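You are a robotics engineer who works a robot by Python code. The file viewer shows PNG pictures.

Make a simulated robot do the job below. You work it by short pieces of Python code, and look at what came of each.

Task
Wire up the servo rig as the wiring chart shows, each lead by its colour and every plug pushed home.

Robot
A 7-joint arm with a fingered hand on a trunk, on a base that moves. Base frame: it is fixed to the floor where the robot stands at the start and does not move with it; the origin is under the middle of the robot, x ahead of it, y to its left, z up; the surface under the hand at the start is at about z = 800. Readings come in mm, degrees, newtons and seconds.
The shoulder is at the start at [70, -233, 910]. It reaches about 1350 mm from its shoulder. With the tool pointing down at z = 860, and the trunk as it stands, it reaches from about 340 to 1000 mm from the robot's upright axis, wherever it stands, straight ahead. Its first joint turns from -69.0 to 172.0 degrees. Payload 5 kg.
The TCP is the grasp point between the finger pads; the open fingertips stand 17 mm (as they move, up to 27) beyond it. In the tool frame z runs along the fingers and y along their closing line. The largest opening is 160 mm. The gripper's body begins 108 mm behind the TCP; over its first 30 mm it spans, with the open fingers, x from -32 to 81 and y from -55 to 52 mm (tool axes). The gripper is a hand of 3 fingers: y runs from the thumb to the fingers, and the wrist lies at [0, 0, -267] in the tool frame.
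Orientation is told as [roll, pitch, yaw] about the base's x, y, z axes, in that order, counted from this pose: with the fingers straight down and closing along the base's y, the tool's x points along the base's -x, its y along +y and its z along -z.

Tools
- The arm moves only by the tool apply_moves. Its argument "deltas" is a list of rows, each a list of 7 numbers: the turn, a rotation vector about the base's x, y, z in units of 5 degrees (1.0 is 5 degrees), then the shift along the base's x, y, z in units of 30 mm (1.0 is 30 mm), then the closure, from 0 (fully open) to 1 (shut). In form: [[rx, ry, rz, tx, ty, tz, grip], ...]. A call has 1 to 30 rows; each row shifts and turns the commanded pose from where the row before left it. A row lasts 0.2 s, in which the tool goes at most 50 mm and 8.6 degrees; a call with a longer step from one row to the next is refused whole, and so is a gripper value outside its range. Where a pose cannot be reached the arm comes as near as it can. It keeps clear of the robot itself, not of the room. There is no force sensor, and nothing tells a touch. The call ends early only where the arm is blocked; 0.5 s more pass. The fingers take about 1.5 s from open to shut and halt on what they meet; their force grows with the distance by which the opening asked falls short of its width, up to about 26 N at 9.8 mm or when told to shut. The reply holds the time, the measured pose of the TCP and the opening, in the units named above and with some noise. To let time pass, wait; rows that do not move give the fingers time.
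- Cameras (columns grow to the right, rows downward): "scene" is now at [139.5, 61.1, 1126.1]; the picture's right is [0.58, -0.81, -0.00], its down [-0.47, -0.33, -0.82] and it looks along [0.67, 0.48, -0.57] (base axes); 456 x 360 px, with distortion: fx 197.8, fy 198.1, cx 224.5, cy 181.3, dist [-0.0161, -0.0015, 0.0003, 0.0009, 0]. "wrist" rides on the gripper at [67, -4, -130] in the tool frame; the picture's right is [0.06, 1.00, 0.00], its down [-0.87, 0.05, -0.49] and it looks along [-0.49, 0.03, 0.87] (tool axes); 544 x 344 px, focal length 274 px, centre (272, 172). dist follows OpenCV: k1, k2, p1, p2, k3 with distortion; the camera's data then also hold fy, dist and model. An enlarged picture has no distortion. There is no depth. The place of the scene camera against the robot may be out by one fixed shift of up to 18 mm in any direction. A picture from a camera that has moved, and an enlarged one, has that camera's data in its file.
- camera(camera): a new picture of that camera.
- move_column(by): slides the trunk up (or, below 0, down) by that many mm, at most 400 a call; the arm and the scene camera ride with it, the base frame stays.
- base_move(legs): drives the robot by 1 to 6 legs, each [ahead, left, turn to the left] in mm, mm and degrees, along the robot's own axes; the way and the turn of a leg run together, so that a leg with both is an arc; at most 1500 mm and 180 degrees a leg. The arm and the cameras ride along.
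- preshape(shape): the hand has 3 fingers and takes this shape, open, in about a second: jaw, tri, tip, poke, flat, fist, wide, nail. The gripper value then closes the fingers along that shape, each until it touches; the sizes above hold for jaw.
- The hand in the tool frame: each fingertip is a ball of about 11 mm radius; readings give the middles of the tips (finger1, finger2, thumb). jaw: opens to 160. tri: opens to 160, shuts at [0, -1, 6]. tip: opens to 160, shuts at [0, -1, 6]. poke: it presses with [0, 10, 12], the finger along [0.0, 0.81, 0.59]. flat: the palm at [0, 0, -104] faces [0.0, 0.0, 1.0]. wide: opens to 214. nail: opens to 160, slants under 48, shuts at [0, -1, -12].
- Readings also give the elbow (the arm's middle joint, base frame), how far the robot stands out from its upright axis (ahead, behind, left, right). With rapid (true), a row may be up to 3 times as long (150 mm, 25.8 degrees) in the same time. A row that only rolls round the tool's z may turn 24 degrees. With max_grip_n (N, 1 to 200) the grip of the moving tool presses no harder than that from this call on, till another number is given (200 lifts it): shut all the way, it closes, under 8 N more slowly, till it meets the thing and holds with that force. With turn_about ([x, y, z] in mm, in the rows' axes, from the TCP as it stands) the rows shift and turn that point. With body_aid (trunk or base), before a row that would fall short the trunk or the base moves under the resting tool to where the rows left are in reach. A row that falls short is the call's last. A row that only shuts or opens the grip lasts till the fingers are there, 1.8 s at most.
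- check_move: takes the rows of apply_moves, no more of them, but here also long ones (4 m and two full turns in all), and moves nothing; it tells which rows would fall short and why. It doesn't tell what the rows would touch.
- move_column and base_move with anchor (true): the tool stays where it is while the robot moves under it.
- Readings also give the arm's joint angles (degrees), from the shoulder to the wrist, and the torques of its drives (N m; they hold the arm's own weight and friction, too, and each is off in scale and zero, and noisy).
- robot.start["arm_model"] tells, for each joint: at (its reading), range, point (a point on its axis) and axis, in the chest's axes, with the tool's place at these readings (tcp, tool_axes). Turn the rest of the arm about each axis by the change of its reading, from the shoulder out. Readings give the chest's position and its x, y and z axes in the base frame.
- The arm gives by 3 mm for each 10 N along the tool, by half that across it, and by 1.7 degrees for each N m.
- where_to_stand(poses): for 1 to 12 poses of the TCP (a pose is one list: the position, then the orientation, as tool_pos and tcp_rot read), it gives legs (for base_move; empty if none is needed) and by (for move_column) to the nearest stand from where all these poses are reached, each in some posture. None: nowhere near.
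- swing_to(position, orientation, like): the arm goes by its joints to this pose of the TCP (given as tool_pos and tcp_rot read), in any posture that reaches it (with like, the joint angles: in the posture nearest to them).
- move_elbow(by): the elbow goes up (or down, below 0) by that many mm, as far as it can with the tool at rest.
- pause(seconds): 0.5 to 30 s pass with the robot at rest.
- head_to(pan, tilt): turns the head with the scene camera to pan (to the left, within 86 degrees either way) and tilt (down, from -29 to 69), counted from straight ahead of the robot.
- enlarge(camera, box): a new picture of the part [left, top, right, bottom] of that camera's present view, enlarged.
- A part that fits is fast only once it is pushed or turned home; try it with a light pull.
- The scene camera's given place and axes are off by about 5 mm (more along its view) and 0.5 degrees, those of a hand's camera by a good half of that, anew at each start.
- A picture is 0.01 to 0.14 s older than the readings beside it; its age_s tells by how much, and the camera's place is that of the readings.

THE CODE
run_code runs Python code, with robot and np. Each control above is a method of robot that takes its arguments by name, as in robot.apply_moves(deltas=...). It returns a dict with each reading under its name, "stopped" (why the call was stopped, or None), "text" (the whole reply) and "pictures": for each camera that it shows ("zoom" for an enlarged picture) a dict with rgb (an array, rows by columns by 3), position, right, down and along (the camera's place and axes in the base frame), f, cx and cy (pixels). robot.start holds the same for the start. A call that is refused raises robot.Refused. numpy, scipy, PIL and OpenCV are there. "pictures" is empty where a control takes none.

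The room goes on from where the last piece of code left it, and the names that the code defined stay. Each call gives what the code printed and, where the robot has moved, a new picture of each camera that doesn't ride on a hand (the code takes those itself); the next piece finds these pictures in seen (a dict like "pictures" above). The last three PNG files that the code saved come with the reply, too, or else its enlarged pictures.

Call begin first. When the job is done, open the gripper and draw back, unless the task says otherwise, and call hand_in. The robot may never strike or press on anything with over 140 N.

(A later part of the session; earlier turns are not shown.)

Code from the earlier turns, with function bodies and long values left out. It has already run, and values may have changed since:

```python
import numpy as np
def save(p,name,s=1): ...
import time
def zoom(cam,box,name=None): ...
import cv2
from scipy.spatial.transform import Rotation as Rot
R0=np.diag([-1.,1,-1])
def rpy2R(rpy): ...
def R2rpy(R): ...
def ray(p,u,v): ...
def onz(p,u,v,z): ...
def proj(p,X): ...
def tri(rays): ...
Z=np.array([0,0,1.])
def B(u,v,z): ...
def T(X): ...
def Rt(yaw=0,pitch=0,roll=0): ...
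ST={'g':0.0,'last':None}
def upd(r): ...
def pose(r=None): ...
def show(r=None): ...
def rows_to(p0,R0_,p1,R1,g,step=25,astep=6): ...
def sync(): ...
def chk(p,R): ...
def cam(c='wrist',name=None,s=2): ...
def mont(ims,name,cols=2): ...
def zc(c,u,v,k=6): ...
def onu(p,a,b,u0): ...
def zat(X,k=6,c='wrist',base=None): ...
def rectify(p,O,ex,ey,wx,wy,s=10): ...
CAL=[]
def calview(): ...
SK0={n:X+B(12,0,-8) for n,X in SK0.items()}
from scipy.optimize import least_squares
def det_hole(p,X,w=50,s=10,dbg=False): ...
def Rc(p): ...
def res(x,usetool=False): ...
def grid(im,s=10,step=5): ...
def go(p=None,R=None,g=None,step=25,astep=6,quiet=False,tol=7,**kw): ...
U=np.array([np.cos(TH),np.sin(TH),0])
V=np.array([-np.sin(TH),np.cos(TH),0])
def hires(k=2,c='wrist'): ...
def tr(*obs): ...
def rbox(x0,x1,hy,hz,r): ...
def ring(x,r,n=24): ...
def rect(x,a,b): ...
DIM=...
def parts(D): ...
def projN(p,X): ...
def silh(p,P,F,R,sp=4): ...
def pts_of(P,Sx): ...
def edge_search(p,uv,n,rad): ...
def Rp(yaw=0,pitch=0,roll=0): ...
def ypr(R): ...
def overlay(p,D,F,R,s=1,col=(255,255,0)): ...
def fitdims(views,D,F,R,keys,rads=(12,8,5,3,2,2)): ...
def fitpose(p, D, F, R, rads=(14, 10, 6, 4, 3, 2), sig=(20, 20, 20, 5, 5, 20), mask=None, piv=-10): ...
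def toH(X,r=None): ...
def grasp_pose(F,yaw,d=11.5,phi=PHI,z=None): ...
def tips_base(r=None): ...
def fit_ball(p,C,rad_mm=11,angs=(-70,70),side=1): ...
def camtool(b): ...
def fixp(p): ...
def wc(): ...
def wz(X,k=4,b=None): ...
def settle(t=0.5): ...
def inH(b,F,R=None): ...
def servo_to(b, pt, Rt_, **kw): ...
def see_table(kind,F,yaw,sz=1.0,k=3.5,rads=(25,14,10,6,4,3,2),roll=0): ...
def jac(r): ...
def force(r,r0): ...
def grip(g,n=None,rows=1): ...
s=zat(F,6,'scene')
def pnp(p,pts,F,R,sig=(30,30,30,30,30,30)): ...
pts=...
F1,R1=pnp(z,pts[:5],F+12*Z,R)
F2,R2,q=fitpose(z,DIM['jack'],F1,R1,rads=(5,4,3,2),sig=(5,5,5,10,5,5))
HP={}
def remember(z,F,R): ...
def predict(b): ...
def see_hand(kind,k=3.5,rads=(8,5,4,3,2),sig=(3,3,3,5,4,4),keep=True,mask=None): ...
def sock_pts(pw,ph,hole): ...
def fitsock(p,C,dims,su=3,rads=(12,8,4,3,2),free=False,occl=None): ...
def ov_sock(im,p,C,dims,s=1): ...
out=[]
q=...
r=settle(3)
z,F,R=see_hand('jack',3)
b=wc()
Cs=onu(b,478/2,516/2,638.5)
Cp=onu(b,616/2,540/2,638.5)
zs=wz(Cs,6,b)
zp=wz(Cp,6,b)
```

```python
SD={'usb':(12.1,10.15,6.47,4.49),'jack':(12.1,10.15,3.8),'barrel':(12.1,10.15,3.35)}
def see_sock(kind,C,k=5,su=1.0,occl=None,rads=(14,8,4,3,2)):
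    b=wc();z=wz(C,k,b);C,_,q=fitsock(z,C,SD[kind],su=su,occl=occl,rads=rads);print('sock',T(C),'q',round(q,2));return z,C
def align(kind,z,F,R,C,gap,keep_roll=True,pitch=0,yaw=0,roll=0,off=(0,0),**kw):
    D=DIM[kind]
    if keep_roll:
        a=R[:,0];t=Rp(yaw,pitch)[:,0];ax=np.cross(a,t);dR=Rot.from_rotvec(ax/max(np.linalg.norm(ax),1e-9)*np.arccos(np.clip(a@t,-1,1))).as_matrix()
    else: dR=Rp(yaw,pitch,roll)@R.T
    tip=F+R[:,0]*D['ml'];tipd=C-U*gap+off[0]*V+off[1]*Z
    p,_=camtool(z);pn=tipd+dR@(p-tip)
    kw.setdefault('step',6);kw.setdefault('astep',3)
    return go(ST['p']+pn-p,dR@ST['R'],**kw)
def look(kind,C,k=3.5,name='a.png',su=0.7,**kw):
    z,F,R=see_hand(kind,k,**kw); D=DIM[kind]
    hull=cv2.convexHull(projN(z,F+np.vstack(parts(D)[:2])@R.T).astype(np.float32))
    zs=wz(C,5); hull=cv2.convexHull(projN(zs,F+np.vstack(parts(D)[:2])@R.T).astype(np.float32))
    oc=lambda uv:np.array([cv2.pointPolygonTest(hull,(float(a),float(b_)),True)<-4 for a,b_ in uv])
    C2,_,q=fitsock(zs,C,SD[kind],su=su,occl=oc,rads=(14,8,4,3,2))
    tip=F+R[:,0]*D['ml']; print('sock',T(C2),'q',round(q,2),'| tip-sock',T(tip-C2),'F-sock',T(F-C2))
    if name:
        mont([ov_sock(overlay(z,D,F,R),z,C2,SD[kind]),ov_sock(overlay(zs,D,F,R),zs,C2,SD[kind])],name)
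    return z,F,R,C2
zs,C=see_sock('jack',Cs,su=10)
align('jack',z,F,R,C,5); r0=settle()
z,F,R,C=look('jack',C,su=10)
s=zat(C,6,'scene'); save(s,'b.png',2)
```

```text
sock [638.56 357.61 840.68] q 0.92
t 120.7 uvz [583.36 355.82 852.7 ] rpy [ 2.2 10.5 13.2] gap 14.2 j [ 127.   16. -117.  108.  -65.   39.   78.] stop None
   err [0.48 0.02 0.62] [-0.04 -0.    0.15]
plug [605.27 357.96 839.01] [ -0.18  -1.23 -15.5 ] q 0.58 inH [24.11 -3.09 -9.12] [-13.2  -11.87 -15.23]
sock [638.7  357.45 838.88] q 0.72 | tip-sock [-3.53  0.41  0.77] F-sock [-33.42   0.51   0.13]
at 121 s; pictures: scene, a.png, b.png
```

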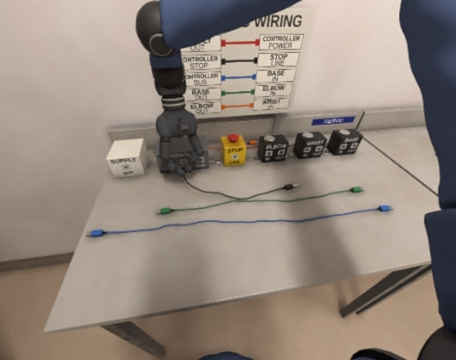

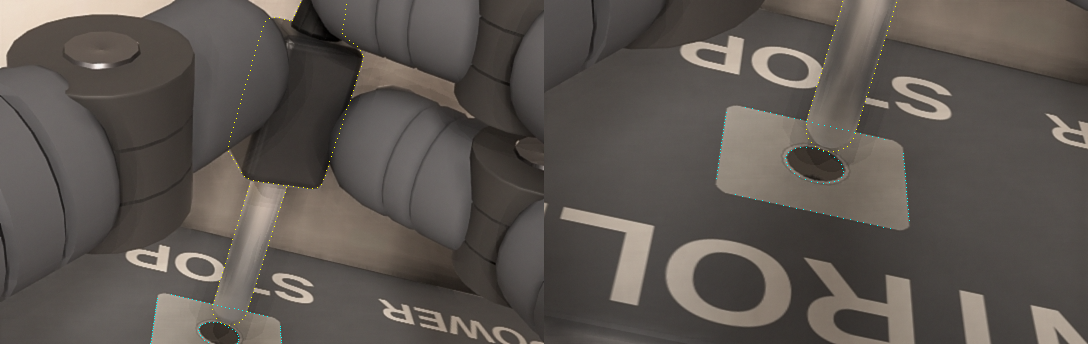

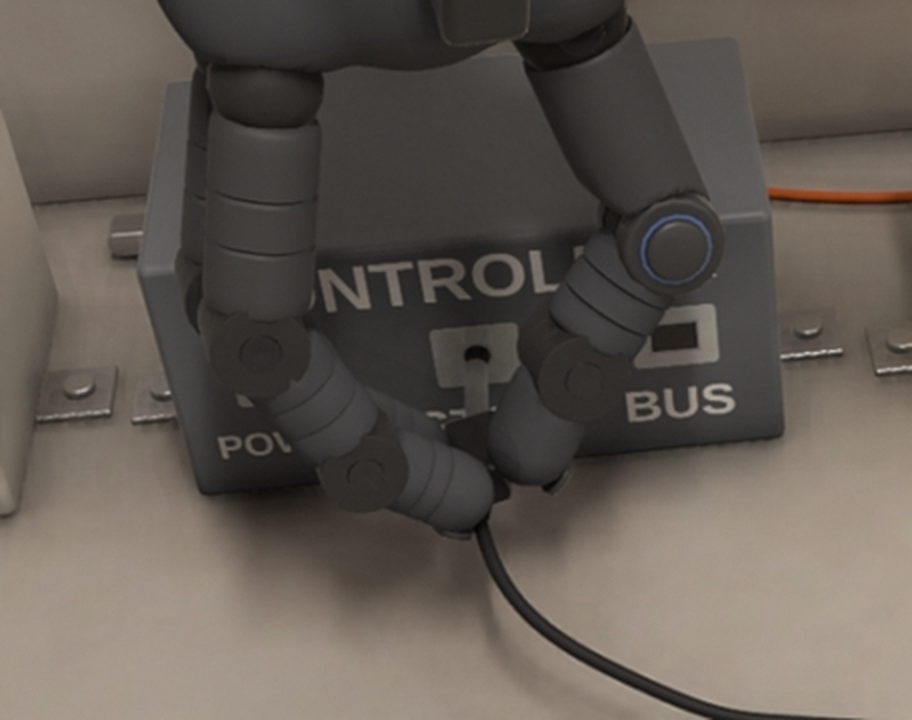

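```python
go(ST['p']+B(0,-0.4,-0.6),quiet=True); r0=settle()
for i in range(4):
    go(ST['p']+3*U,step=3,quiet=True); r=settle(); f_=force(r,r0); print('F',f_)
    if f_[0]<-6: break
def nopin(X,Sx,lim): return (X[:,0]<lim)
z,F,R,C=look('jack',C,su=10,mask=lambda X,Sx:X[:,0]<18)
s=zat(C,6,'scene'); save(s,'b.png',2)
```

```text
F [-0.33  0.09 -0.1 ]
F [-0.1   0.14 -0.61]
F [ 0.16 -0.11  0.51]
F [-0.52 -0.39 -0.16]
plug [615.36 357.39 839.14] [ -0.18  -0.77 -16.09] q 0.49 inH [24.32 -3.09 -9.35] [-13.1  -11.34 -15.88]
sock [636.46 357.06 840.06] q 0.54 | tip-sock [ 8.8   0.23 -0.52] F-sock [-21.1    0.33  -0.92]
at 126 s; pictures: scene, a.png, b.png
```

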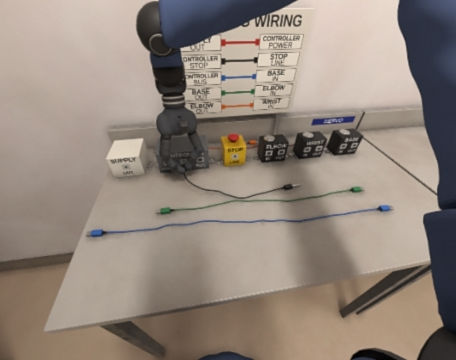

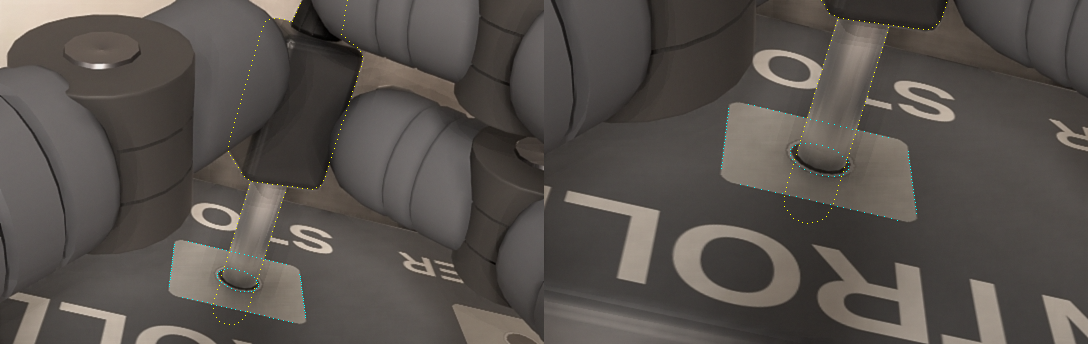

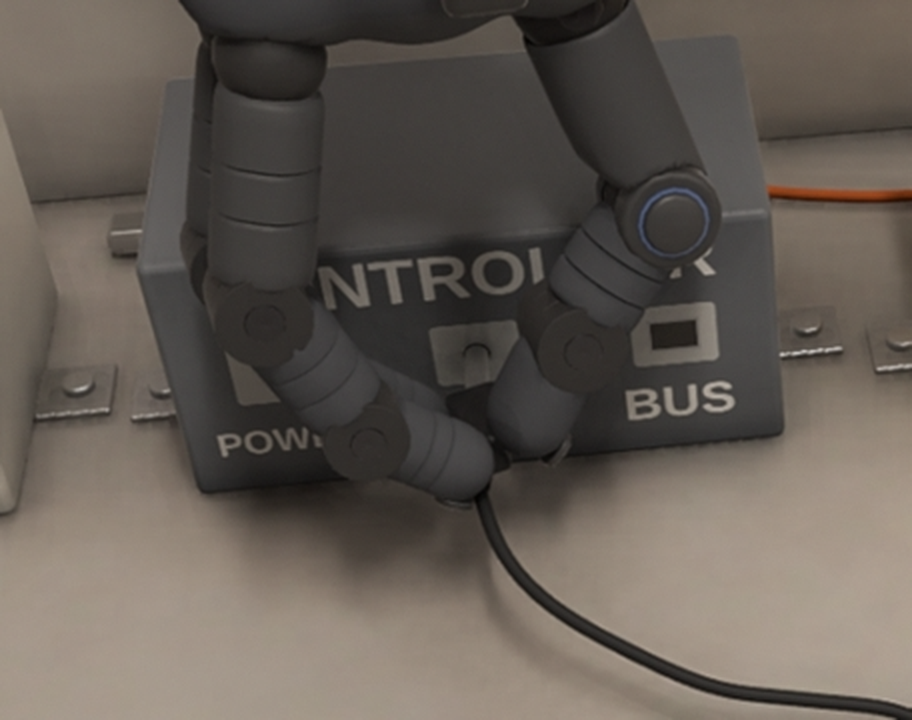

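```python
go(ST['p']+B(0,-0.2,0.4),quiet=True)
for i in range(5):
    go(ST['p']+2.5*U,step=3,quiet=True); r=settle(); f_=force(r,r0); print('F',f_)
    if f_[0]<-5: break
z,F,R,C=look('jack',C,su=10,mask=lambda X,Sx:X[:,0]<6)
b=fixp(hires(2)); save(b,'b.png')
```

```text
F [-3.92  0.29  0.89]
F [-5.27  0.32  0.83]
plug [619.9  357.54 838.99] [  0.91   0.27 -16.67] q 0.34 inH [23.92 -2.48 -9.63] [-12.12 -10.43 -16.57]
sock [637.25 357.53 840.1 ] q 0.53 | tip-sock [12.55  0.49 -1.26] F-sock [-17.35   0.01  -1.12]
at 129 s; pictures: scene, a.png, b.png
```

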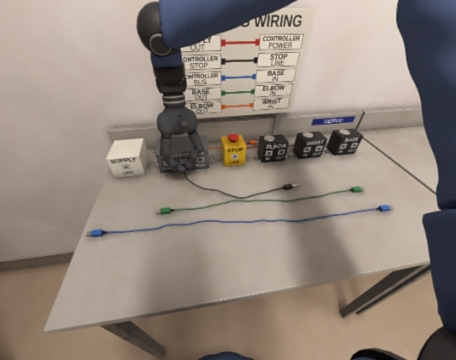

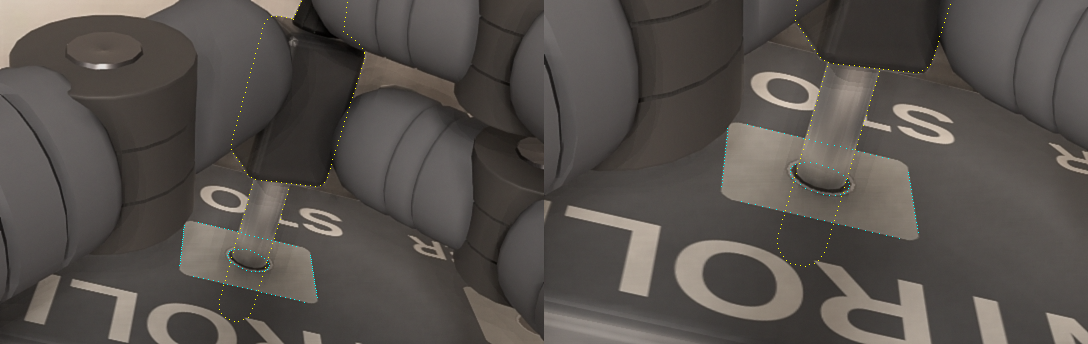

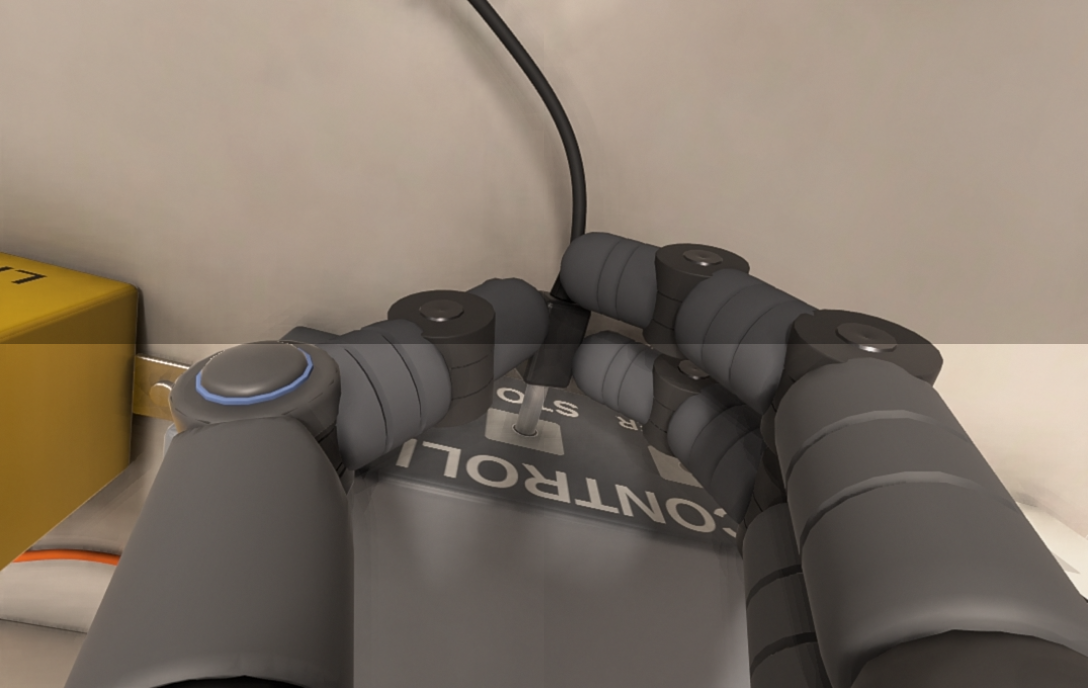

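```python
for i in range(4):
    go(ST['p']+2*U+0.15*Z,step=3,quiet=True); r=settle(); f_=force(r,r0); print('F',f_,r['fingertips'])
    z,F,R,C=look('jack',C,su=10,mask=lambda X,Sx:X[:,0]<5)
    if f_[0]<-9: break
b=fixp(hires(2)); save(b,'b.png')
```

```text
F [-4.9   0.49  1.04] [[15.5, 11.1, 4.1], [-15.3, 16.8, 5.5], [0.3, -12.9, 1.6]]
plug [621.44 357.47 839.57] [  1.09   0.09 -17.2 ] q 0.33 inH [24.01 -2.32 -9.79] [-11.97 -10.59 -17.16]
sock [637.81 357.48 840.75] q 0.49 | tip-sock [13.52  0.57 -1.22] F-sock [-16.37  -0.    -1.18]
F [-3.03 -0.36 -0.94] [[15.5, 11.1, 4.1], [-15.3, 16.8, 5.5], [0.3, -12.9, 1.6]]
plug [623.28 358.88 839.55] [  0.7    0.61 -17.33] q 0.32 inH [ 24.01  -2.55 -10.04] [-12.4  -10.04 -17.25]
sock [636.76 358.66 840.62] q 0.42 | tip-sock [16.42  0.6  -1.39] F-sock [-13.48   0.23  -1.07]
F [-5.66  0.12  0.1 ] [[15.5, 11.1, 4.1], [-15.3, 16.8, 5.5], [0.3, -12.9, 1.6]]
plug [624.61 358.84 839.13] [  0.78   1.   -16.39] q 0.32 inH [ 23.88  -2.48 -10.01] [-12.3   -9.63 -16.36]
sock [637.29 358.64 840.06] q 0.39 | tip-sock [17.22  0.61 -1.45] F-sock [-12.68   0.2   -0.93]
F [-8.62  0.21  1.31] [[15.5, 11.1, 4.1], [-15.2, 17.1, 5.8], [0.3, -12.9, 1.6]]
plug [624.65 359.11 838.98] [  0.8    0.76 -17.02] q 0.32 inH [ 23.64  -2.29 -10.01] [-12.2  -10.16 -16.99]
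sock [638.31 360.16 835.26] q 0.34 | tip-sock [16.23 -0.64  3.33] F-sock [-13.66  -1.06   3.72]
at 133 s; pictures: scene, a.png, b.png
```

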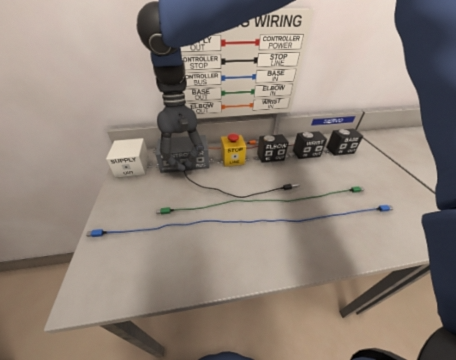

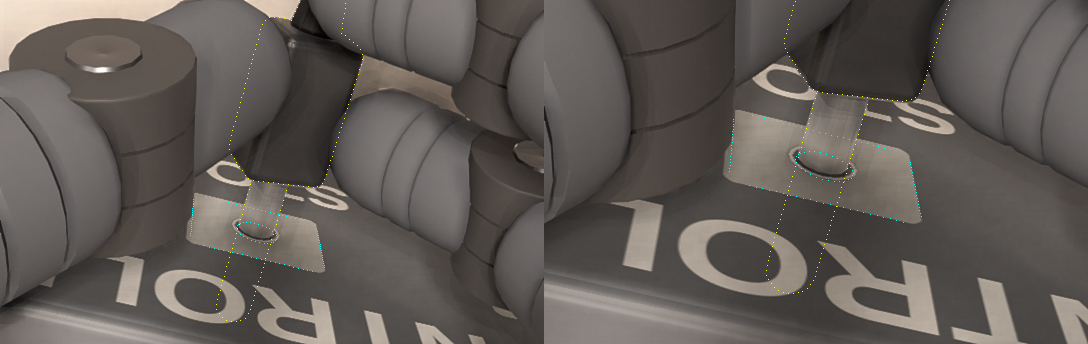

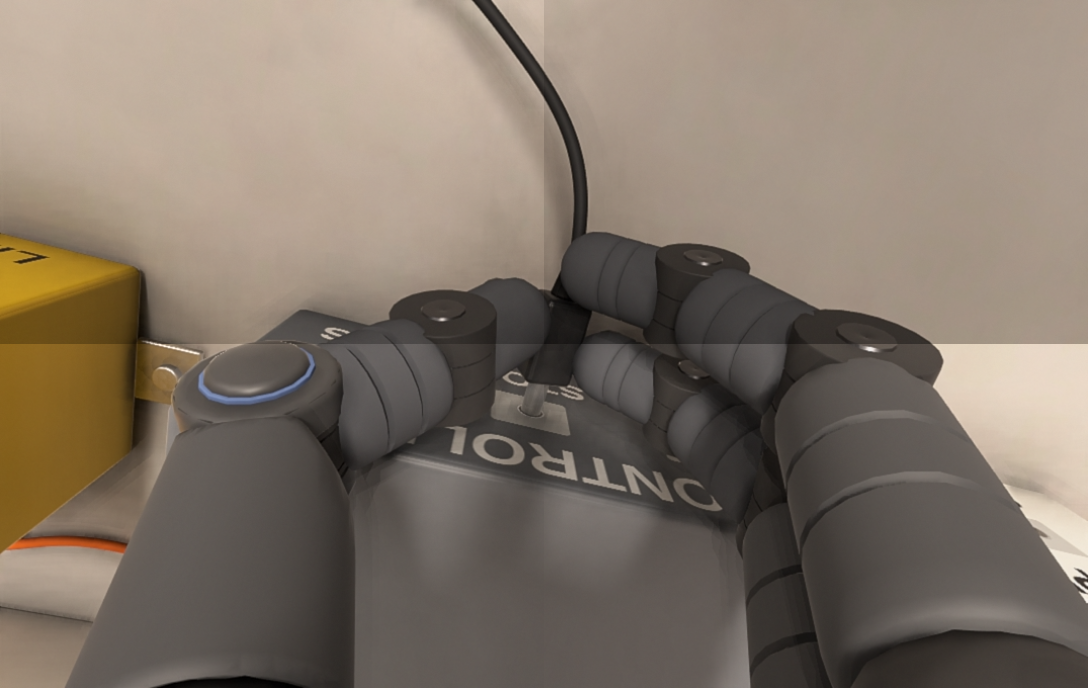

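```python
go(ST['p']-1.2*U,quiet=True); 
grip(0.83); r=settle()
z,F,R,C=look('jack',B(637.5,358.8,840.3),su=2,mask=lambda X,Sx:X[:,0]<5,keep=False)
def regrasp_pose(F,d=15,phi=14,back=15,dz=0,roll=0):
    # plug level along U with its body face at F
    ph=np.radians(phi);y0=(37-15*np.sin(ph))/2/np.cos(ph)
    M=Rot.from_rotvec(U*roll,degrees=True).as_matrix()@Rot.from_rotvec(-V*back,degrees=True).as_matrix()@Rp(phi)
    A=np.array([15,y0,-5.]);Tm=np.array([0,-y0,-5.]);Mid=(A+Tm)/2
    half=(M@(A-Mid))@U
    mid=F-U*(d+half)+dz*Z
    return mid-M@Mid,M@R0
Fw=F.copy()
pg,Rg=regrasp_pose(F)
print(T(pg),T(camtool(z)[0]))
servo_to(z,pg,Rg,step=3,astep=3); r=settle()
b=wc(); remember(b,Fw,R)
z,F,R,C=look('jack',C,su=2,mask=lambda X,Sx:X[:,0]<5,rads=(20,12,8,5,3,2))
s=zat(C,6,'scene'); save(s,'b.png',2)
```

```text
gap 26.2 [[15.2, 22.8, 5.1], [-15.3, 24.2, 5.6], [0.3, -24.3, 4.6]]
plug [625.45 357.22 839.9 ] [  0.64   0.4  -18.12] q 0.56 inH [ 22.83  -2.45 -10.33] [-12.37 -10.13 -18.02]
sock [636.82 357.18 840.66] q 0.47 | tip-sock [18.53  0.38 -0.97] F-sock [-11.37   0.04  -0.76]
[599.11 355.41 842.84] [604.93 354.52 854.23]
t 137.0 uvz [599.83 355.23 842.2 ] rpy [ -3.4 -14.5  14.1] gap 26.3 j [ 130.   16. -117.  121.  -61.   11.   89.] stop None
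   err [-1.04 -0.85  1.1 ] [ 0.2  -0.08 -0.17]
plug [627.96 357.98 838.67] [  0.06  -1.94 -19.06] q 0.68 inH [25.82 -3.75 -9.95] [-13.63  13.   -19.36]
sock [638.1  357.79 839.94] q 0.49 | tip-sock [19.74  0.22 -0.25] F-sock [-10.14   0.19  -1.27]
at 138 s; pictures: scene, a.png, b.png
```

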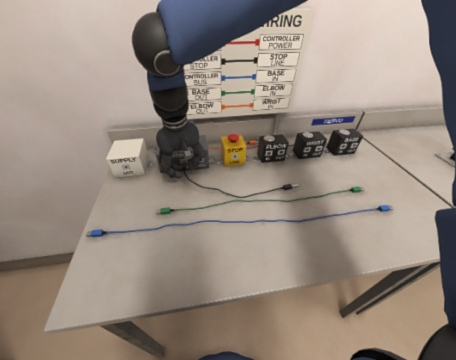

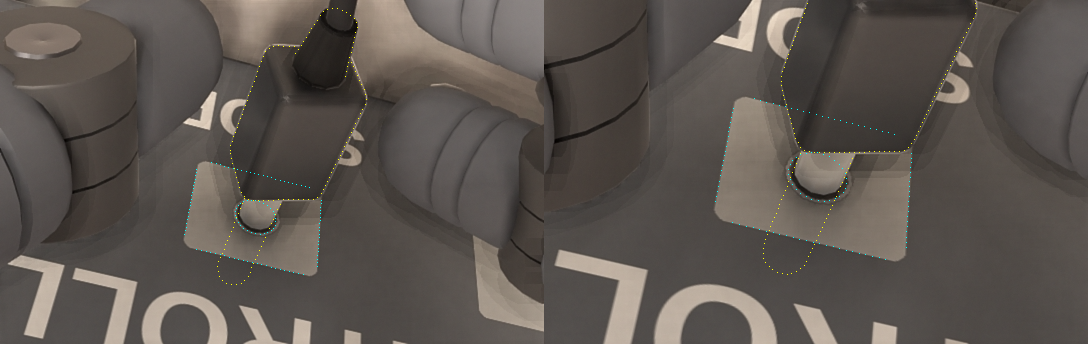

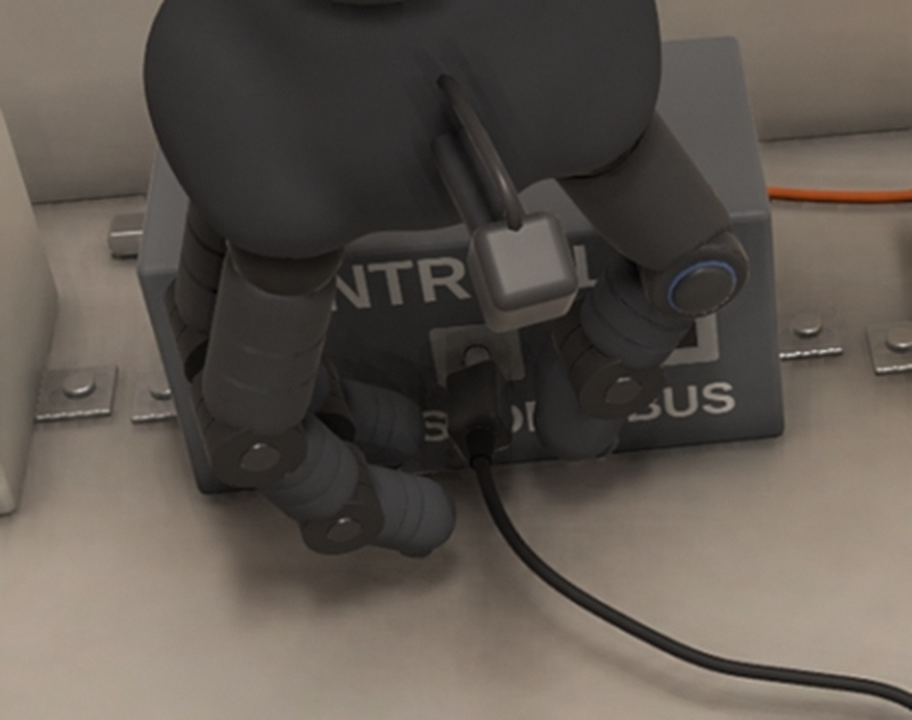

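```python
r0=settle()
grip(0.87); r=grip(1.0,15,3); print(force(r,r0))
z,F,R,C=look('jack',C,su=2,mask=lambda X,Sx:X[:,0]<5,rads=(20,12,8,5,3,2),sig=(3,3,3,15,3,3))
for i in range(9):
    go(ST['p']+1.5*U,step=3,quiet=True); r=settle(); f_=force(r,r0); print('F',f_,T(camtool(wc())[0]),r['finger_gap'])
    if f_[0]<-13: break
z,F,R,C=look('jack',C,su=2,mask=lambda X,Sx:X[:,0]<0.1,name='b.png')
```

```text
gap 20.6 [[15.5, 20.7, 6.3], [-14.9, 20.8, 5.9], [-0.1, -20.8, 3.2]]
gap 8.6 [[14.6, 9.5, 5.8], [-14.5, 12.7, 6.0], [-0.5, -18.4, 4.1]]
[ 0.53  0.33 -0.59]
plug [625.71 357.83 841.  ] [  0.71   1.71 -15.46] q 0.61 inH [24.23 -3.92 -7.04] [-12.98  16.66 -15.56]
sock [638.01 357.75 839.96] q 0.48 | tip-sock [17.58  0.45  0.16] F-sock [-12.3    0.08   1.05]
F [-2.6  -0.48 -0.58] [600.53 355.91 841.43] 7.2
F [-6.79 -0.42  0.04] [601.05 356.54 842.36] 7.2
F [-10.49  -0.19  -1.85] [602.32 354.51 841.6 ] 7.2
F [-11.36  -1.02  -1.39] [601.46 356.41 841.5 ] 7.2
F [-8.98 -1.26 -1.03] [604.85 355.42 840.52] 7.1
F [-10.74  -0.81  -1.13] [605.57 355.11 841.55] 7.1
F [-10.77  -1.38  -1.88] [607.39 355.99 842.13] 7.1
F [-11.91  -0.58  -2.36] [607.36 355.28 841.55] 7.1
F [-12.04  -1.14  -2.82] [609.45 356.45 842.57] 7.1
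plug [633.79 358.35 842.63] [ 0.57  1.97 -8.59] q 0.57 inH [23.32 -3.77 -6.18] [-13.22  16.8   -8.71]
sock [637.76 358.26 841.74] q 0.35 | tip-sock [25.92  0.38 -0.14] F-sock [-3.96  0.08  0.89]
at 149 s; pictures: scene, a.png, b.png
```

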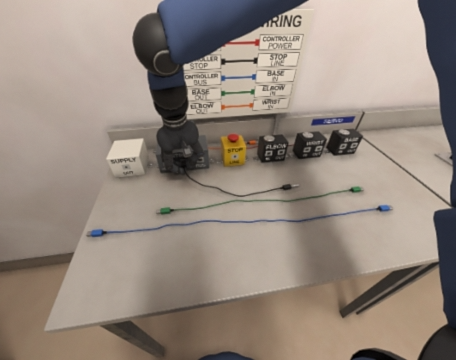

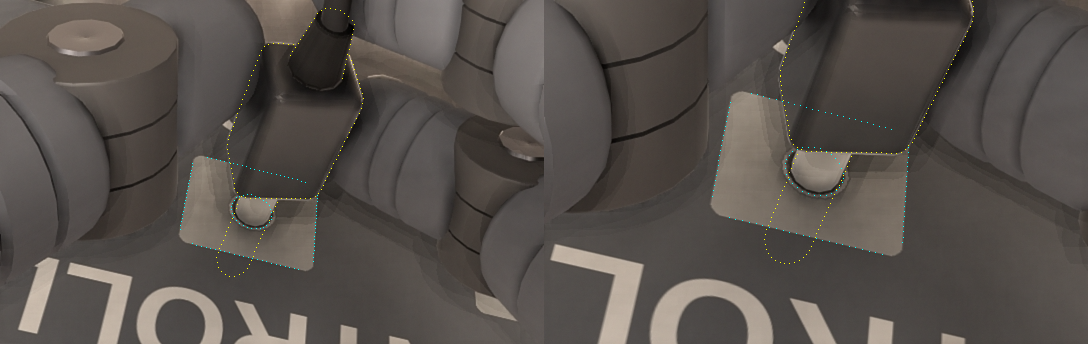

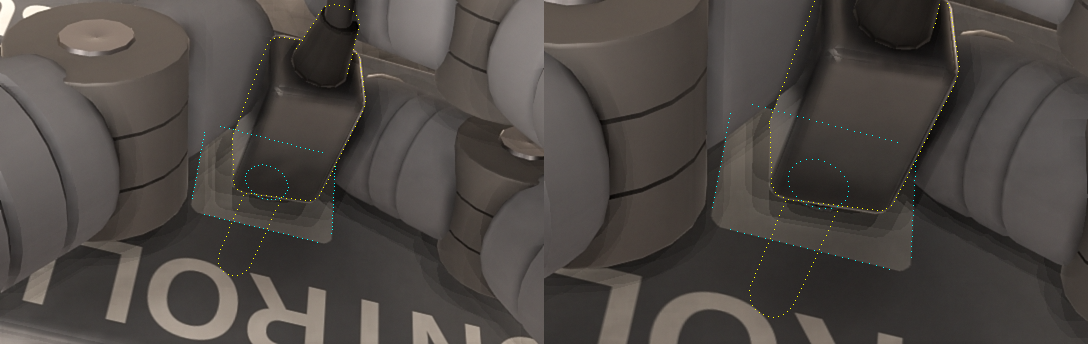

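```python
grip(1.0,22,2)
go(ST['p']-0.6*Z,quiet=True)
for i in range(7):
    go(ST['p']+1.2*U,step=3,quiet=True); r=settle(); f_=force(r,r0); print('F',f_,T(camtool(wc())[0]),r['finger_gap'])
    z,F,R,C=look('jack',C,su=2,mask=lambda X,Sx:X[:,0]<0.1,name='b.png')
    if f_[0]<-21: break
```

```text
gap 6.8 [[14.8, 6.7, 4.5], [-14.5, 12.7, 6.0], [0.0, -15.8, 4.3]]
F [-11.85  -1.04  -2.24] [610.95 354.11 841.62] 6.8
plug [634.8  355.75 842.39] [ 0.77  2.59 -5.65] q 0.57 inH [22.97 -3.95 -5.36] [-13.02  17.4   -5.69]
sock [637.68 359.27 841.65] q 0.12 | tip-sock [26.99 -3.12 -0.61] F-sock [-2.88 -3.52  0.74]
F [-10.48  -1.07  -2.53] [612.51 355.47 841.02] 6.7
plug [637.   357.04 841.66] [ 0.35  1.19 -6.62] q 0.58 inH [23.52 -4.17 -5.63] [-13.46  15.97  -6.61]
sock [637.75 360.35 840.43] q 0.1 | tip-sock [29.14 -3.12  0.62] F-sock [-0.76 -3.31  1.24]
F [-13.43  -0.93  -0.95] [612.77 355.26 840.76] 6.7
plug [637.27 356.92 841.69] [ 0.31  0.32 -6.17] q 0.57 inH [23.62 -4.12 -5.37] [-13.54  15.12  -6.18]
sock [637.75 362.31 840.5 ] q 0.13 | tip-sock [29.41 -5.23  1.03] F-sock [-0.49 -5.39  1.19]
F [-14.93  -2.65  -2.5 ] [612.83 355.53 840.79] 6.7
plug [637.21 357.07 841.43] [ 0.27  0.97 -6.65] q 0.57 inH [23.42 -4.18 -5.59] [-13.55  15.73  -6.64]
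sock [637.75 362.44 840.41] q 0.12 | tip-sock [29.35 -5.24  0.51] F-sock [-0.54 -5.38  1.02]
LARGE ERROR [-7.5   0.89 -0.1 ] [-0.04  0.06 -0.02] time: 154.0
tool_pos: [467.0, 533.8, 840.4]
tcp_rot: [-3.6, -14.3, 32.9]
finger_gap: 6.7
shape: jaw
fingertips: [[14.8, 6.7, 4.5], [-14.5, 12.7, 6.0], [0.0, -15.8, 4.3]]
joint angles: [130.1, 15.5, -1 tands out: [701.0, 280.0, 280.0, 443.0]
chest position: [-156.1, 287.2, 1029.0]
chest axes: [[0.9462, 0.3235, -0.0027], [-0.3234, 0.9462, 0.0025], [0.0034, -0.0015, 1.0]]
head pan, tilt: [-10.0, 42.1]
Traceback (most recent call last):
  File "code37", line 5, in <module>
    go(ST['p']+1.2*U,step=3,quiet=True); r=settle(); f_=force(r,r0); print('F',f_,T(camtool(wc())[0]),r['finger_gap'])
    ~~^^^^^^^^^^^^^^^^^^^^^^^^^^^^^^^^^
  File "code15", line 14, in go
    print('LARGE ERROR',T(e),T(ea),r['text'][:200],r['text'][-200:]); ST['p'],ST['R']=pm,Rm; raise RuntimeError('err')
                                                                                             ^^^^^^^^^^^^^^^^^^^^^^^^^
RuntimeError: err
at 154 s; pictures: scene, b.png
```

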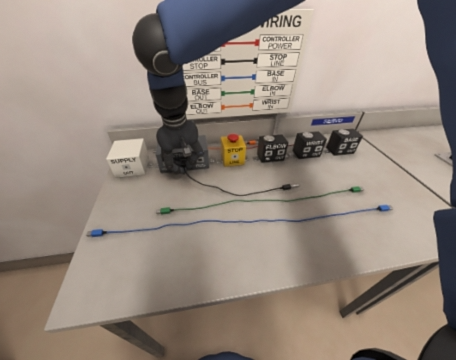

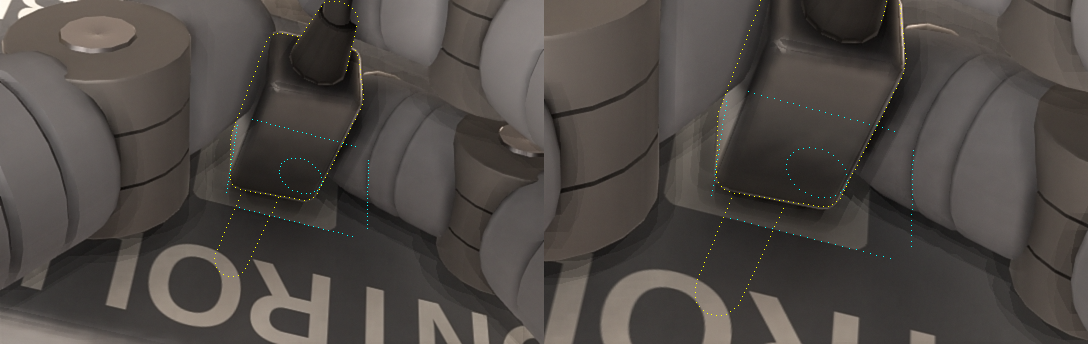

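```python
r=settle(); print(force(r,r0))
go(ST['p']+1.5*U,quiet=True,tol=20); r=settle(); print(force(r,r0),T(camtool(wc())[0]))
for i in range(8):
    go(ST['p']-1.5*U,quiet=True,tol=20); r=settle(); f_=force(r,r0); print(f_,T(camtool(wc())[0]))
    if f_[0]>-3: break
grip(0.83); sync()
go(ST['p']+B(-8,0,45),step=10)
# look straight down on the joint
def topview(C,h=0,g=0.55):
    Rv=Rt(0,0); p=C+B(62,7,100+h); go(B(T(ST['p'])[0],T(ST['p'])[1],max(ST['p'][2],p[2])),quiet=True); go(p,Rv,g=g,quiet=True); settle()
    return wz(C-8*U,6)
CS={'cstop':B(637.6,358,840.5)}
zt=topview(CS['cstop']); save(zt,'a.png',2); print(T(zt['position']))
```

```text
[-21.58  -2.93  -2.46]
[-25.74  -2.79  -2.  ] [614.26 355.72 842.21]
[-23.2   -2.66  -2.45] [614.24 355.73 842.17]
[-16.59  -3.27  -3.15] [614.3  356.25 840.46]
[-11.26  -1.41  -2.16] [614.11 356.29 840.48]
[-7.37 -1.49 -2.59] [613.53 356.13 840.82]
[-1.66 -1.23 -3.94] [613.28 356.13 840.96]
gap 28.4 [[15.5, 23.5, 6.5], [-15.0, 24.3, 6.3], [0.1, -26.1, 5.6]]
t 162.7 uvz [604.01 356.36 886.9 ] rpy [ -3.4 -14.4  14.2] gap 27.4 j [ 133.   16. -115.  119.  -62.   16.   87.] stop None
   err [-0.73 -1.49  0.5 ] [0. 0. 0.]
[ 634.25  355.06 1068.  ]
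at 165 s; pictures: scene, a.png
```

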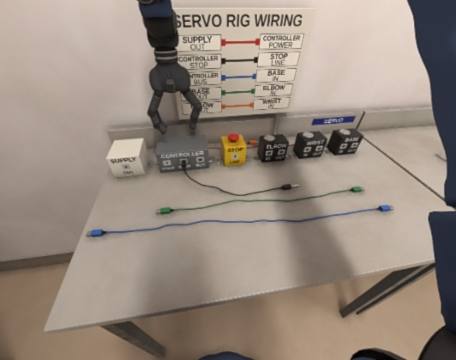

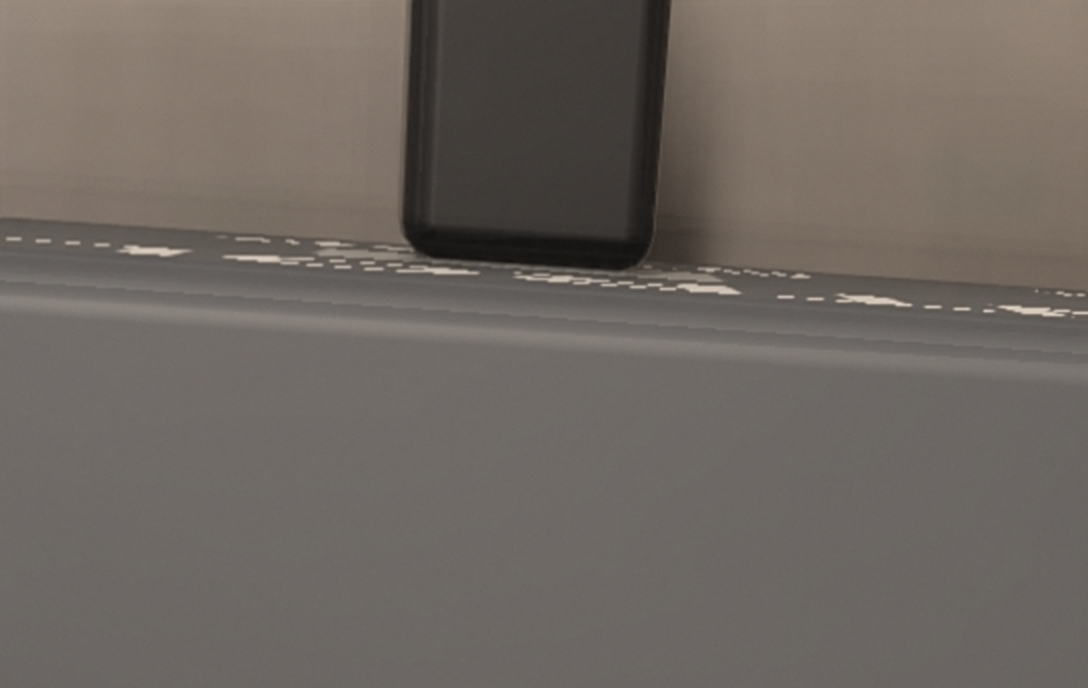

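```python
sc=seen['scene']; X=onz(sc,288,187,806); print(T(X))
go(B(560,300,960),Rt(0),g=0.65,step=35)
pg,Rg=grasp_pose(X-12*V,-85,d=16,phi=14); pg[2]=880
print(chk(pg+40*Z,Rg))
go(pg+40*Z,Rg,step=35,astep=8); go(pg); sync()
b=fixp(hires(2)); save(b,'a.png')
```

```text
[494.91  39.02 806.  ]
t 167.0 uvz [561.63 299.4  957.7 ] rpy [-0.4  0.1  0.1] gap 56.8 j [ 137.   23. -113.  116.  -69.   37.   91.] stop None
   err [ 1.63 -0.6  -2.3 ] [-0.4  0.1  0.1]
every row is in reach
fingertips at the last pose, as now bent (base frame): [[470.0, 241.0, 913.0], [489.0, 218.0, 913.0], [418.0, 182.0, 916.0]]
t 169.3 uvz [491.86  52.56 919.6 ] rpy [ -0.1   0.1 -70.9] gap 56.9 j [ 144.   49. -122.  131.  -77.   32.  147.] stop None
   err [ 1.05 -0.6  -0.4 ] [0.06 0.13 0.1 ]
t 170.1 uvz [490.5  52.6 878.4] rpy [ -0.2   0.1 -70.9] gap 56.9 j [ 141.   50. -124.  133.  -75.   27.  148.] stop None
   err [-0.31 -0.56 -1.6 ] [0.03 0.22 0.1 ]
at 171 s; pictures: scene, a.png
```

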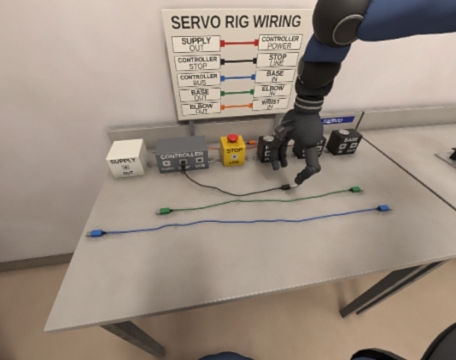

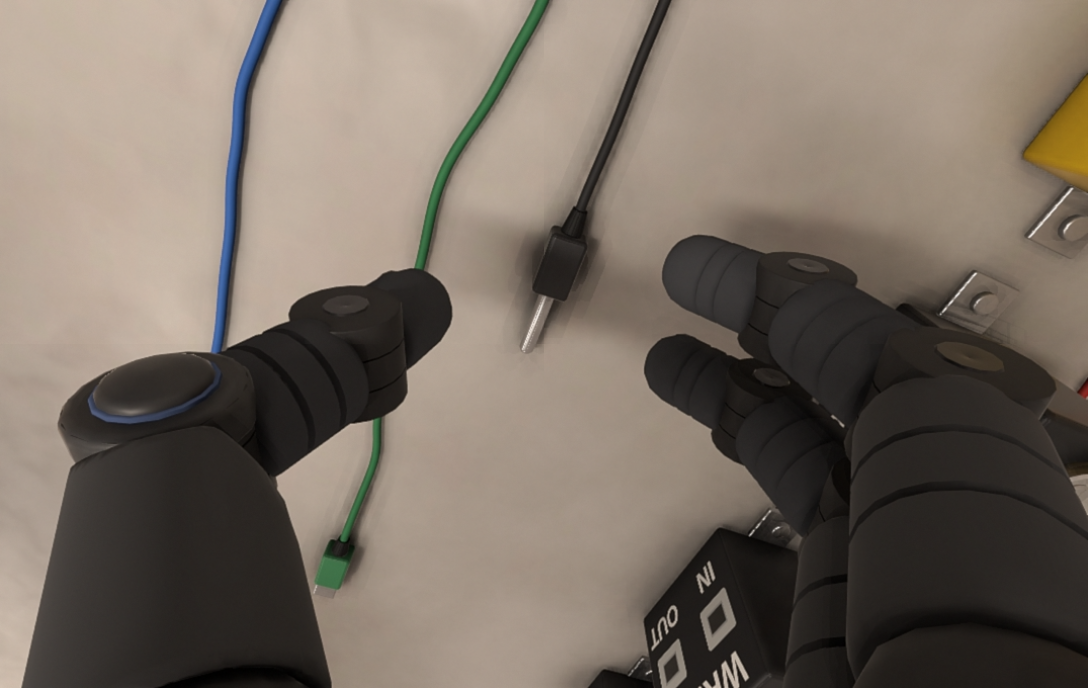

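```python
def init_plug(b,tip,rear,kind,z=804.8):
    a=onz(b,*tip,z);c=onz(b,*rear,z);d=(a-c)/np.linalg.norm(a-c);yaw=np.degrees(np.arctan2(d@V,d@U))
    D=DIM[kind];print('len',np.linalg.norm(a-c),'yaw',yaw)
    return (a+c)/2+d*((36+D['ml'])/2-D['ml']),yaw
def pick(kind,F,yaw,d=16,phi=14,roll=2,n=10,gopen=0.82,close=True,proll=0):
    z,F,R=see_table(kind,F,yaw,roll=proll)
    def tgt(F,R,h):
        pg,Rg=grasp_pose(F,ypr(R)[0],d,phi);Q=Rot.from_rotvec(R[:,0]*roll,degrees=True).as_matrix()
        pg[2]=F[2]+14.6+h; c=F.copy();c[2]+=9.6+h
        return c+Q@(pg-c),Q@Rg
    ST['g']=gopen
    servo_to(z,*tgt(F,R,22),step=15,quiet=True);settle()
    z,F,R=see_table(kind,F,ypr(R)[0],rads=(20,12,8,4,3,2),roll=proll)
    servo_to(z,*tgt(F,R,4),step=6,quiet=True);r0=settle()
    z,F,R=see_table(kind,F,ypr(R)[0],rads=(20,12,8,4,3,2),roll=proll)
    servo_to(z,*tgt(F,R,2),step=6,quiet=True)
    for i in range(7):
        go(ST['p']-1.2*Z,quiet=True);r=settle();f_=force(r,r0);print('  F',f_)
        if f_[2]>3: break
    z,F,R=see_table(kind,F,ypr(R)[0],rads=(20,12,8,4,3,2),roll=proll); remember(z,F,R)
    o1=overlay(z,DIM[kind],F,R)
    if close:
        grip(0.87,n); r=grip(1.0,n,3); print(force(r,r0))
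        z,F,R=see_hand(kind,3.5,rads=(20,14,8,5,3,2),sig=(4,4,2,10,4,6))
    mont([o1,overlay(z,DIM[kind],F,R)],'a.png')
    return z,F,R
F,yaw=init_plug(b,(524,351),(581,209),'jack')
z,F,R=pick('jack',F,yaw)
```

```text
len 65.63649696813212 yaw -87.33217576938377
plug [500.37  29.88 804.28] [-86.65   0.07   0.41] q 0.81 inH [ 24.36   0.44 -75.43] [-15.8    0.09   0.67]
plug [500.74  29.87 803.91] [-85.11  -0.06   0.4 ] q 0.48 inH [ 26.15  -4.7  -37.02] [-12.43   0.1   -1.36]
plug [500.22  29.49 803.76] [-84.94  -0.19   0.39] q 0.47 inH [ 27.21  -5.73 -17.91] [-13.87  -0.41  -2.03]
  F [ 0.08 -0.1   0.81]
  F [-0.01 -0.33  2.69]
  F [-1.95  0.86  5.76]
plug [501.    28.06 804.14] [-84.84  -0.18   0.42] q 0.49 inH [ 25.79  -4.91 -16.39] [-13.83  -0.08  -1.  ]
gap 20.0 [[15.4, 20.9, 5.9], [-14.5, 20.2, 5.4], [-0.2, -20.0, 4.0]]
gap 5.1 [[14.7, 12.5, 6.3], [-14.9, 14.3, 6.6], [0.4, -16.1, 4.9]]
[-1.29 -0.59  5.83]
plug [503.14  29.82 803.6 ] [-79.85   0.9    3.9 ] q 0.4 inH [ 25.65  -2.67 -16.54] [-8.81  1.16  2.22]
at 180 s; pictures: scene, a.png
```

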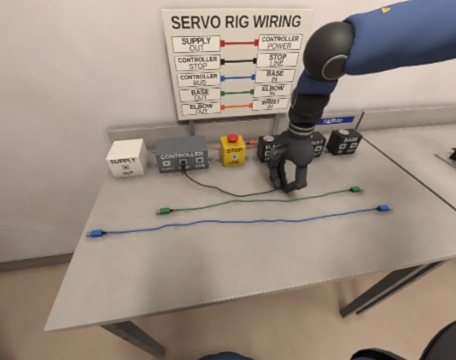

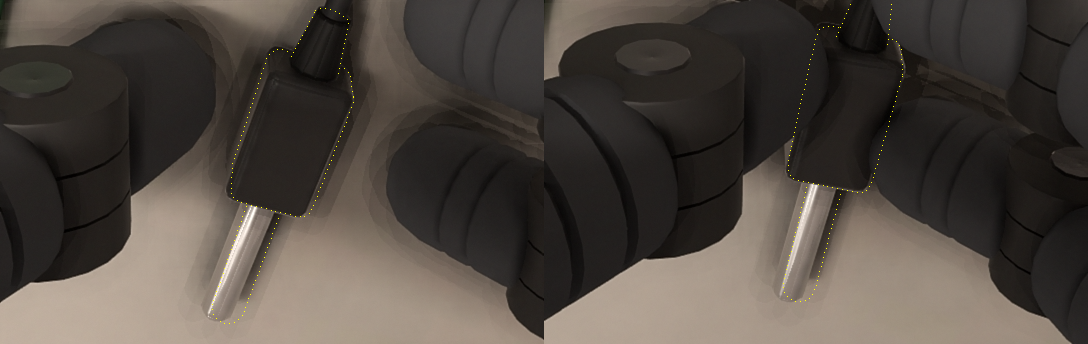

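```python
def score(p,D,F,R,mask=None):
    P=parts(D);Sx=silh(p,P,F,R,3);X=pts_of(P,Sx);uv=projN(p,F+X@R.T)
    o,g=edge_search(p,uv,Sx[:,4:6],2);w=np.sqrt(np.clip(g/10,0,1.5))*np.exp(-0.5*(o/0.8)**2)
    if mask is not None: w=w[mask(X,Sx)>0]
    return float(w.mean())
fitpose0=fitpose
rng=np.random.default_rng(0)
def fitpose(p,D,F,R,rads=None,sig=(20,20,20,5,5,20),mask=None,N=10,spread=1.0):
    sig=np.array(sig,float);c=[]
    F1,R1,q=fitpose0(p,D,F,R,rads=rads or (14,8,4,3,2),sig=sig,mask=mask);c.append((score(p,D,F1,R1,mask),F1,R1,q))
    F1,R1,q=fitpose0(p,D,F,R,rads=(5,3,2),sig=sig,mask=mask);c.append((score(p,D,F1,R1,mask),F1,R1,q))
    for i in range(N):
        _,Fb,Rb,_=max(c,key=lambda t:t[0])
        if i%2: Fb,Rb=F,R
        dx=rng.normal(size=6)*np.minimum(sig,[1,1,0.3,3,1,2.5])*spread*np.array([1,1,1,1,1,1])
        dx[2]*=sig[2]>1.5; dx[3:5]*=sig[3:5]>1.5
        Fs=Fb+Rb@dx[:3];Rs=Rb@Rot.from_rotvec(dx[3:],degrees=True).as_matrix()
        F1,R1,q=fitpose0(p,D,Fs,Rs,rads=(6,4,3,2),sig=sig,mask=mask);c.append((score(p,D,F1,R1,mask),F1,R1,q))
    s_,F1,R1,q=max(c,key=lambda t:t[0]); return F1,R1,q
t0=time.time()
z,F,R=see_hand('jack',3.5,rads=(20,14,8,5,3,2),sig=(4,4,2,10,4,6));print(time.time()-t0)
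o1=overlay(z,DIM['jack'],F,R)
go(ST['p']+15*Z,step=4); r=settle(); print(r['fingertips'])
z,F,R=see_hand('jack',3.5,rads=(20,14,8,5,3,2),sig=(4,4,2,10,4,6))
mont([o1,overlay(z,DIM['jack'],F,R)],'a.png')
```

```text
plug [503.09  29.87 803.78] [-79.88   1.07   5.08] q 0.4 inH [ 25.58  -2.7  -16.36] [-8.85  1.34  3.4 ]
4.91722559928894
t 181.1 uvz [496.76  53.34 832.9 ] rpy [  1.7  -0.6 -71.1] gap 3.1 j [ 137.   50. -125.  135.  -72.   20.  150.] stop None
   err [ 1.35 -1.01  1.71] [-0.12  0.06 -0.08]
[[15.3, 8.9, 5.3], [-15.8, 10.6, 6.0], [0.2, -9.8, 2.7]]
plug [503.3   30.02 816.74] [-78.17   2.65  -5.92] q 0.3 inH [ 24.81  -1.85 -16.28] [-7.2   3.   -7.62]
at 182 s; pictures: scene, a.png
```

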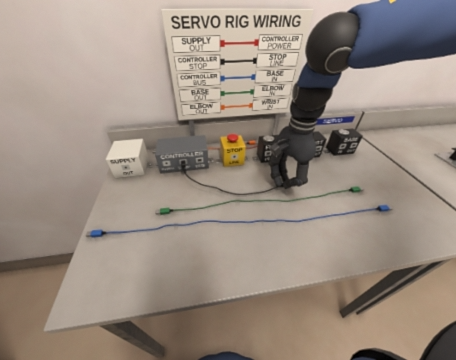

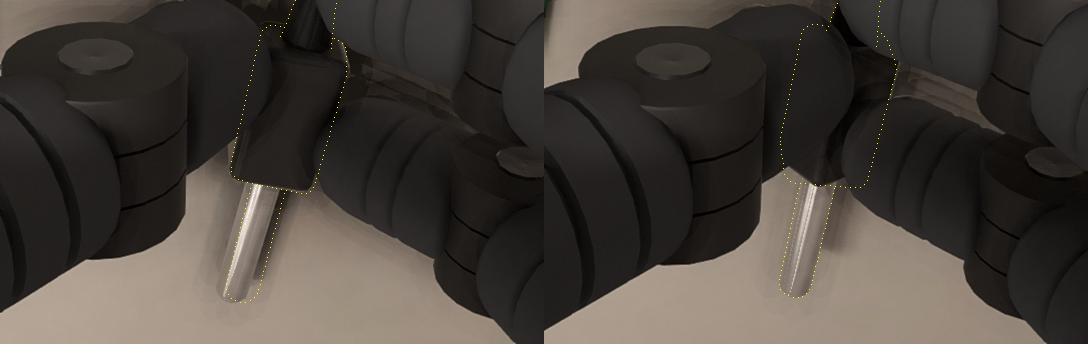

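```python
go(ST['p']-12*Z,step=3); settle()
grip(0.8); go(ST['p']+10*Z,quiet=True); settle()
b=wc(); z=wz(F-14*Z,3,b); save(z,'a.png',2)
```

```text
t 182.6 uvz [497.62  55.58 825.3 ] rpy [  1.7  -0.5 -71.1] gap 3.3 j [ 136.   50. -126.  135.  -71.   19.  150.] stop None
   err [2.21 1.24 6.11] [-0.02  0.09 -0.08]
gap 32.7 [[14.3, 26.0, 6.3], [-15.4, 26.6, 6.1], [-0.4, -29.1, 5.4]]
at 186 s; pictures: scene, a.png
```

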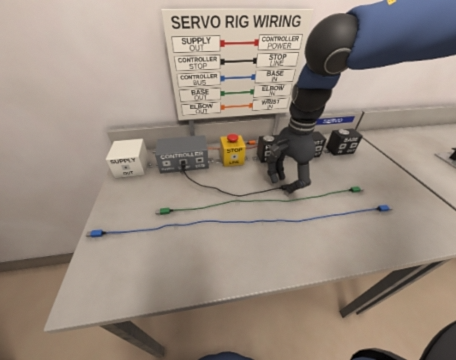

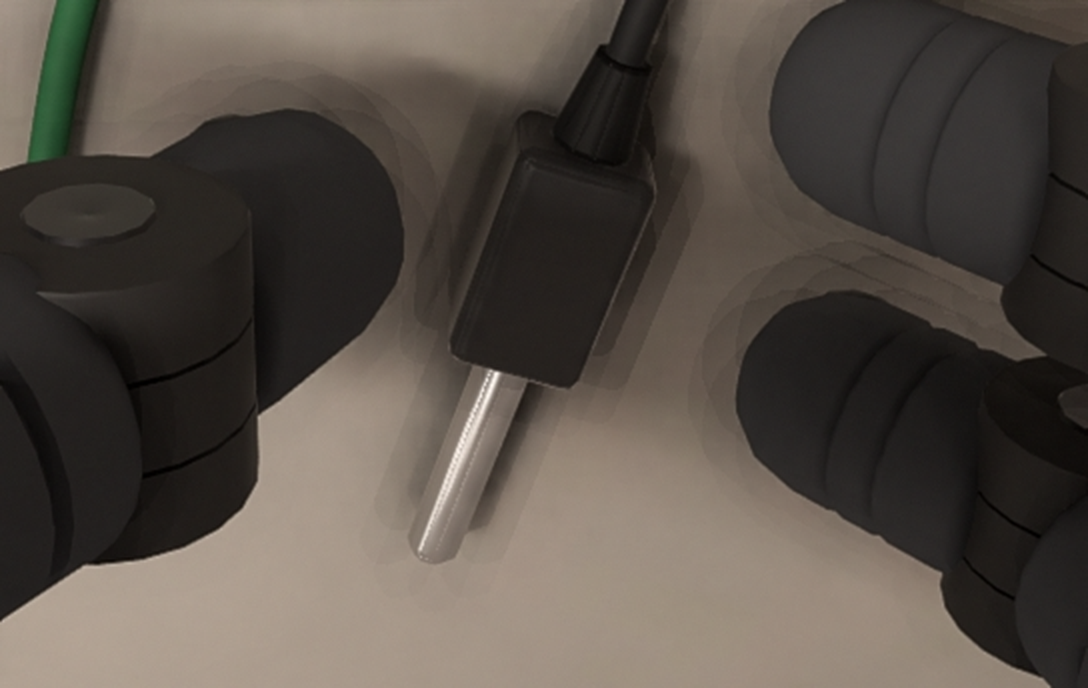

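```python
F0,yaw=init_plug(z,(430/2,560/2),(625/2,55/2),'jack')
ims=[]
for ro in (0,90):
    F,R,q=fitpose(z,DIM['jack'],F0,Rp(yaw,0,ro),sig=(20,20,20,2,1,20),rads=(8,4,3,2));print(ro,T(F),ypr(R),q,score(z,DIM['jack'],F,R),inH(z,F));ims.append(overlay(z,DIM['jack'],F,R))
mont(ims,'a.png')
```

```text
len 66.56787221259803 yaw -86.54533170162132
0 [499.77  28.79 804.05] [-86.92  -0.17   1.98] 0.8105726872246696 0.721927898884188 [ 24.77  -6.11 -27.48]
90 [498.44  33.45 810.93] [-87.48   1.33  93.3 ] 0.7043478260869566 0.5696864378574957 [ 19.99  -5.66 -20.56]
at 186 s; pictures: a.png
```

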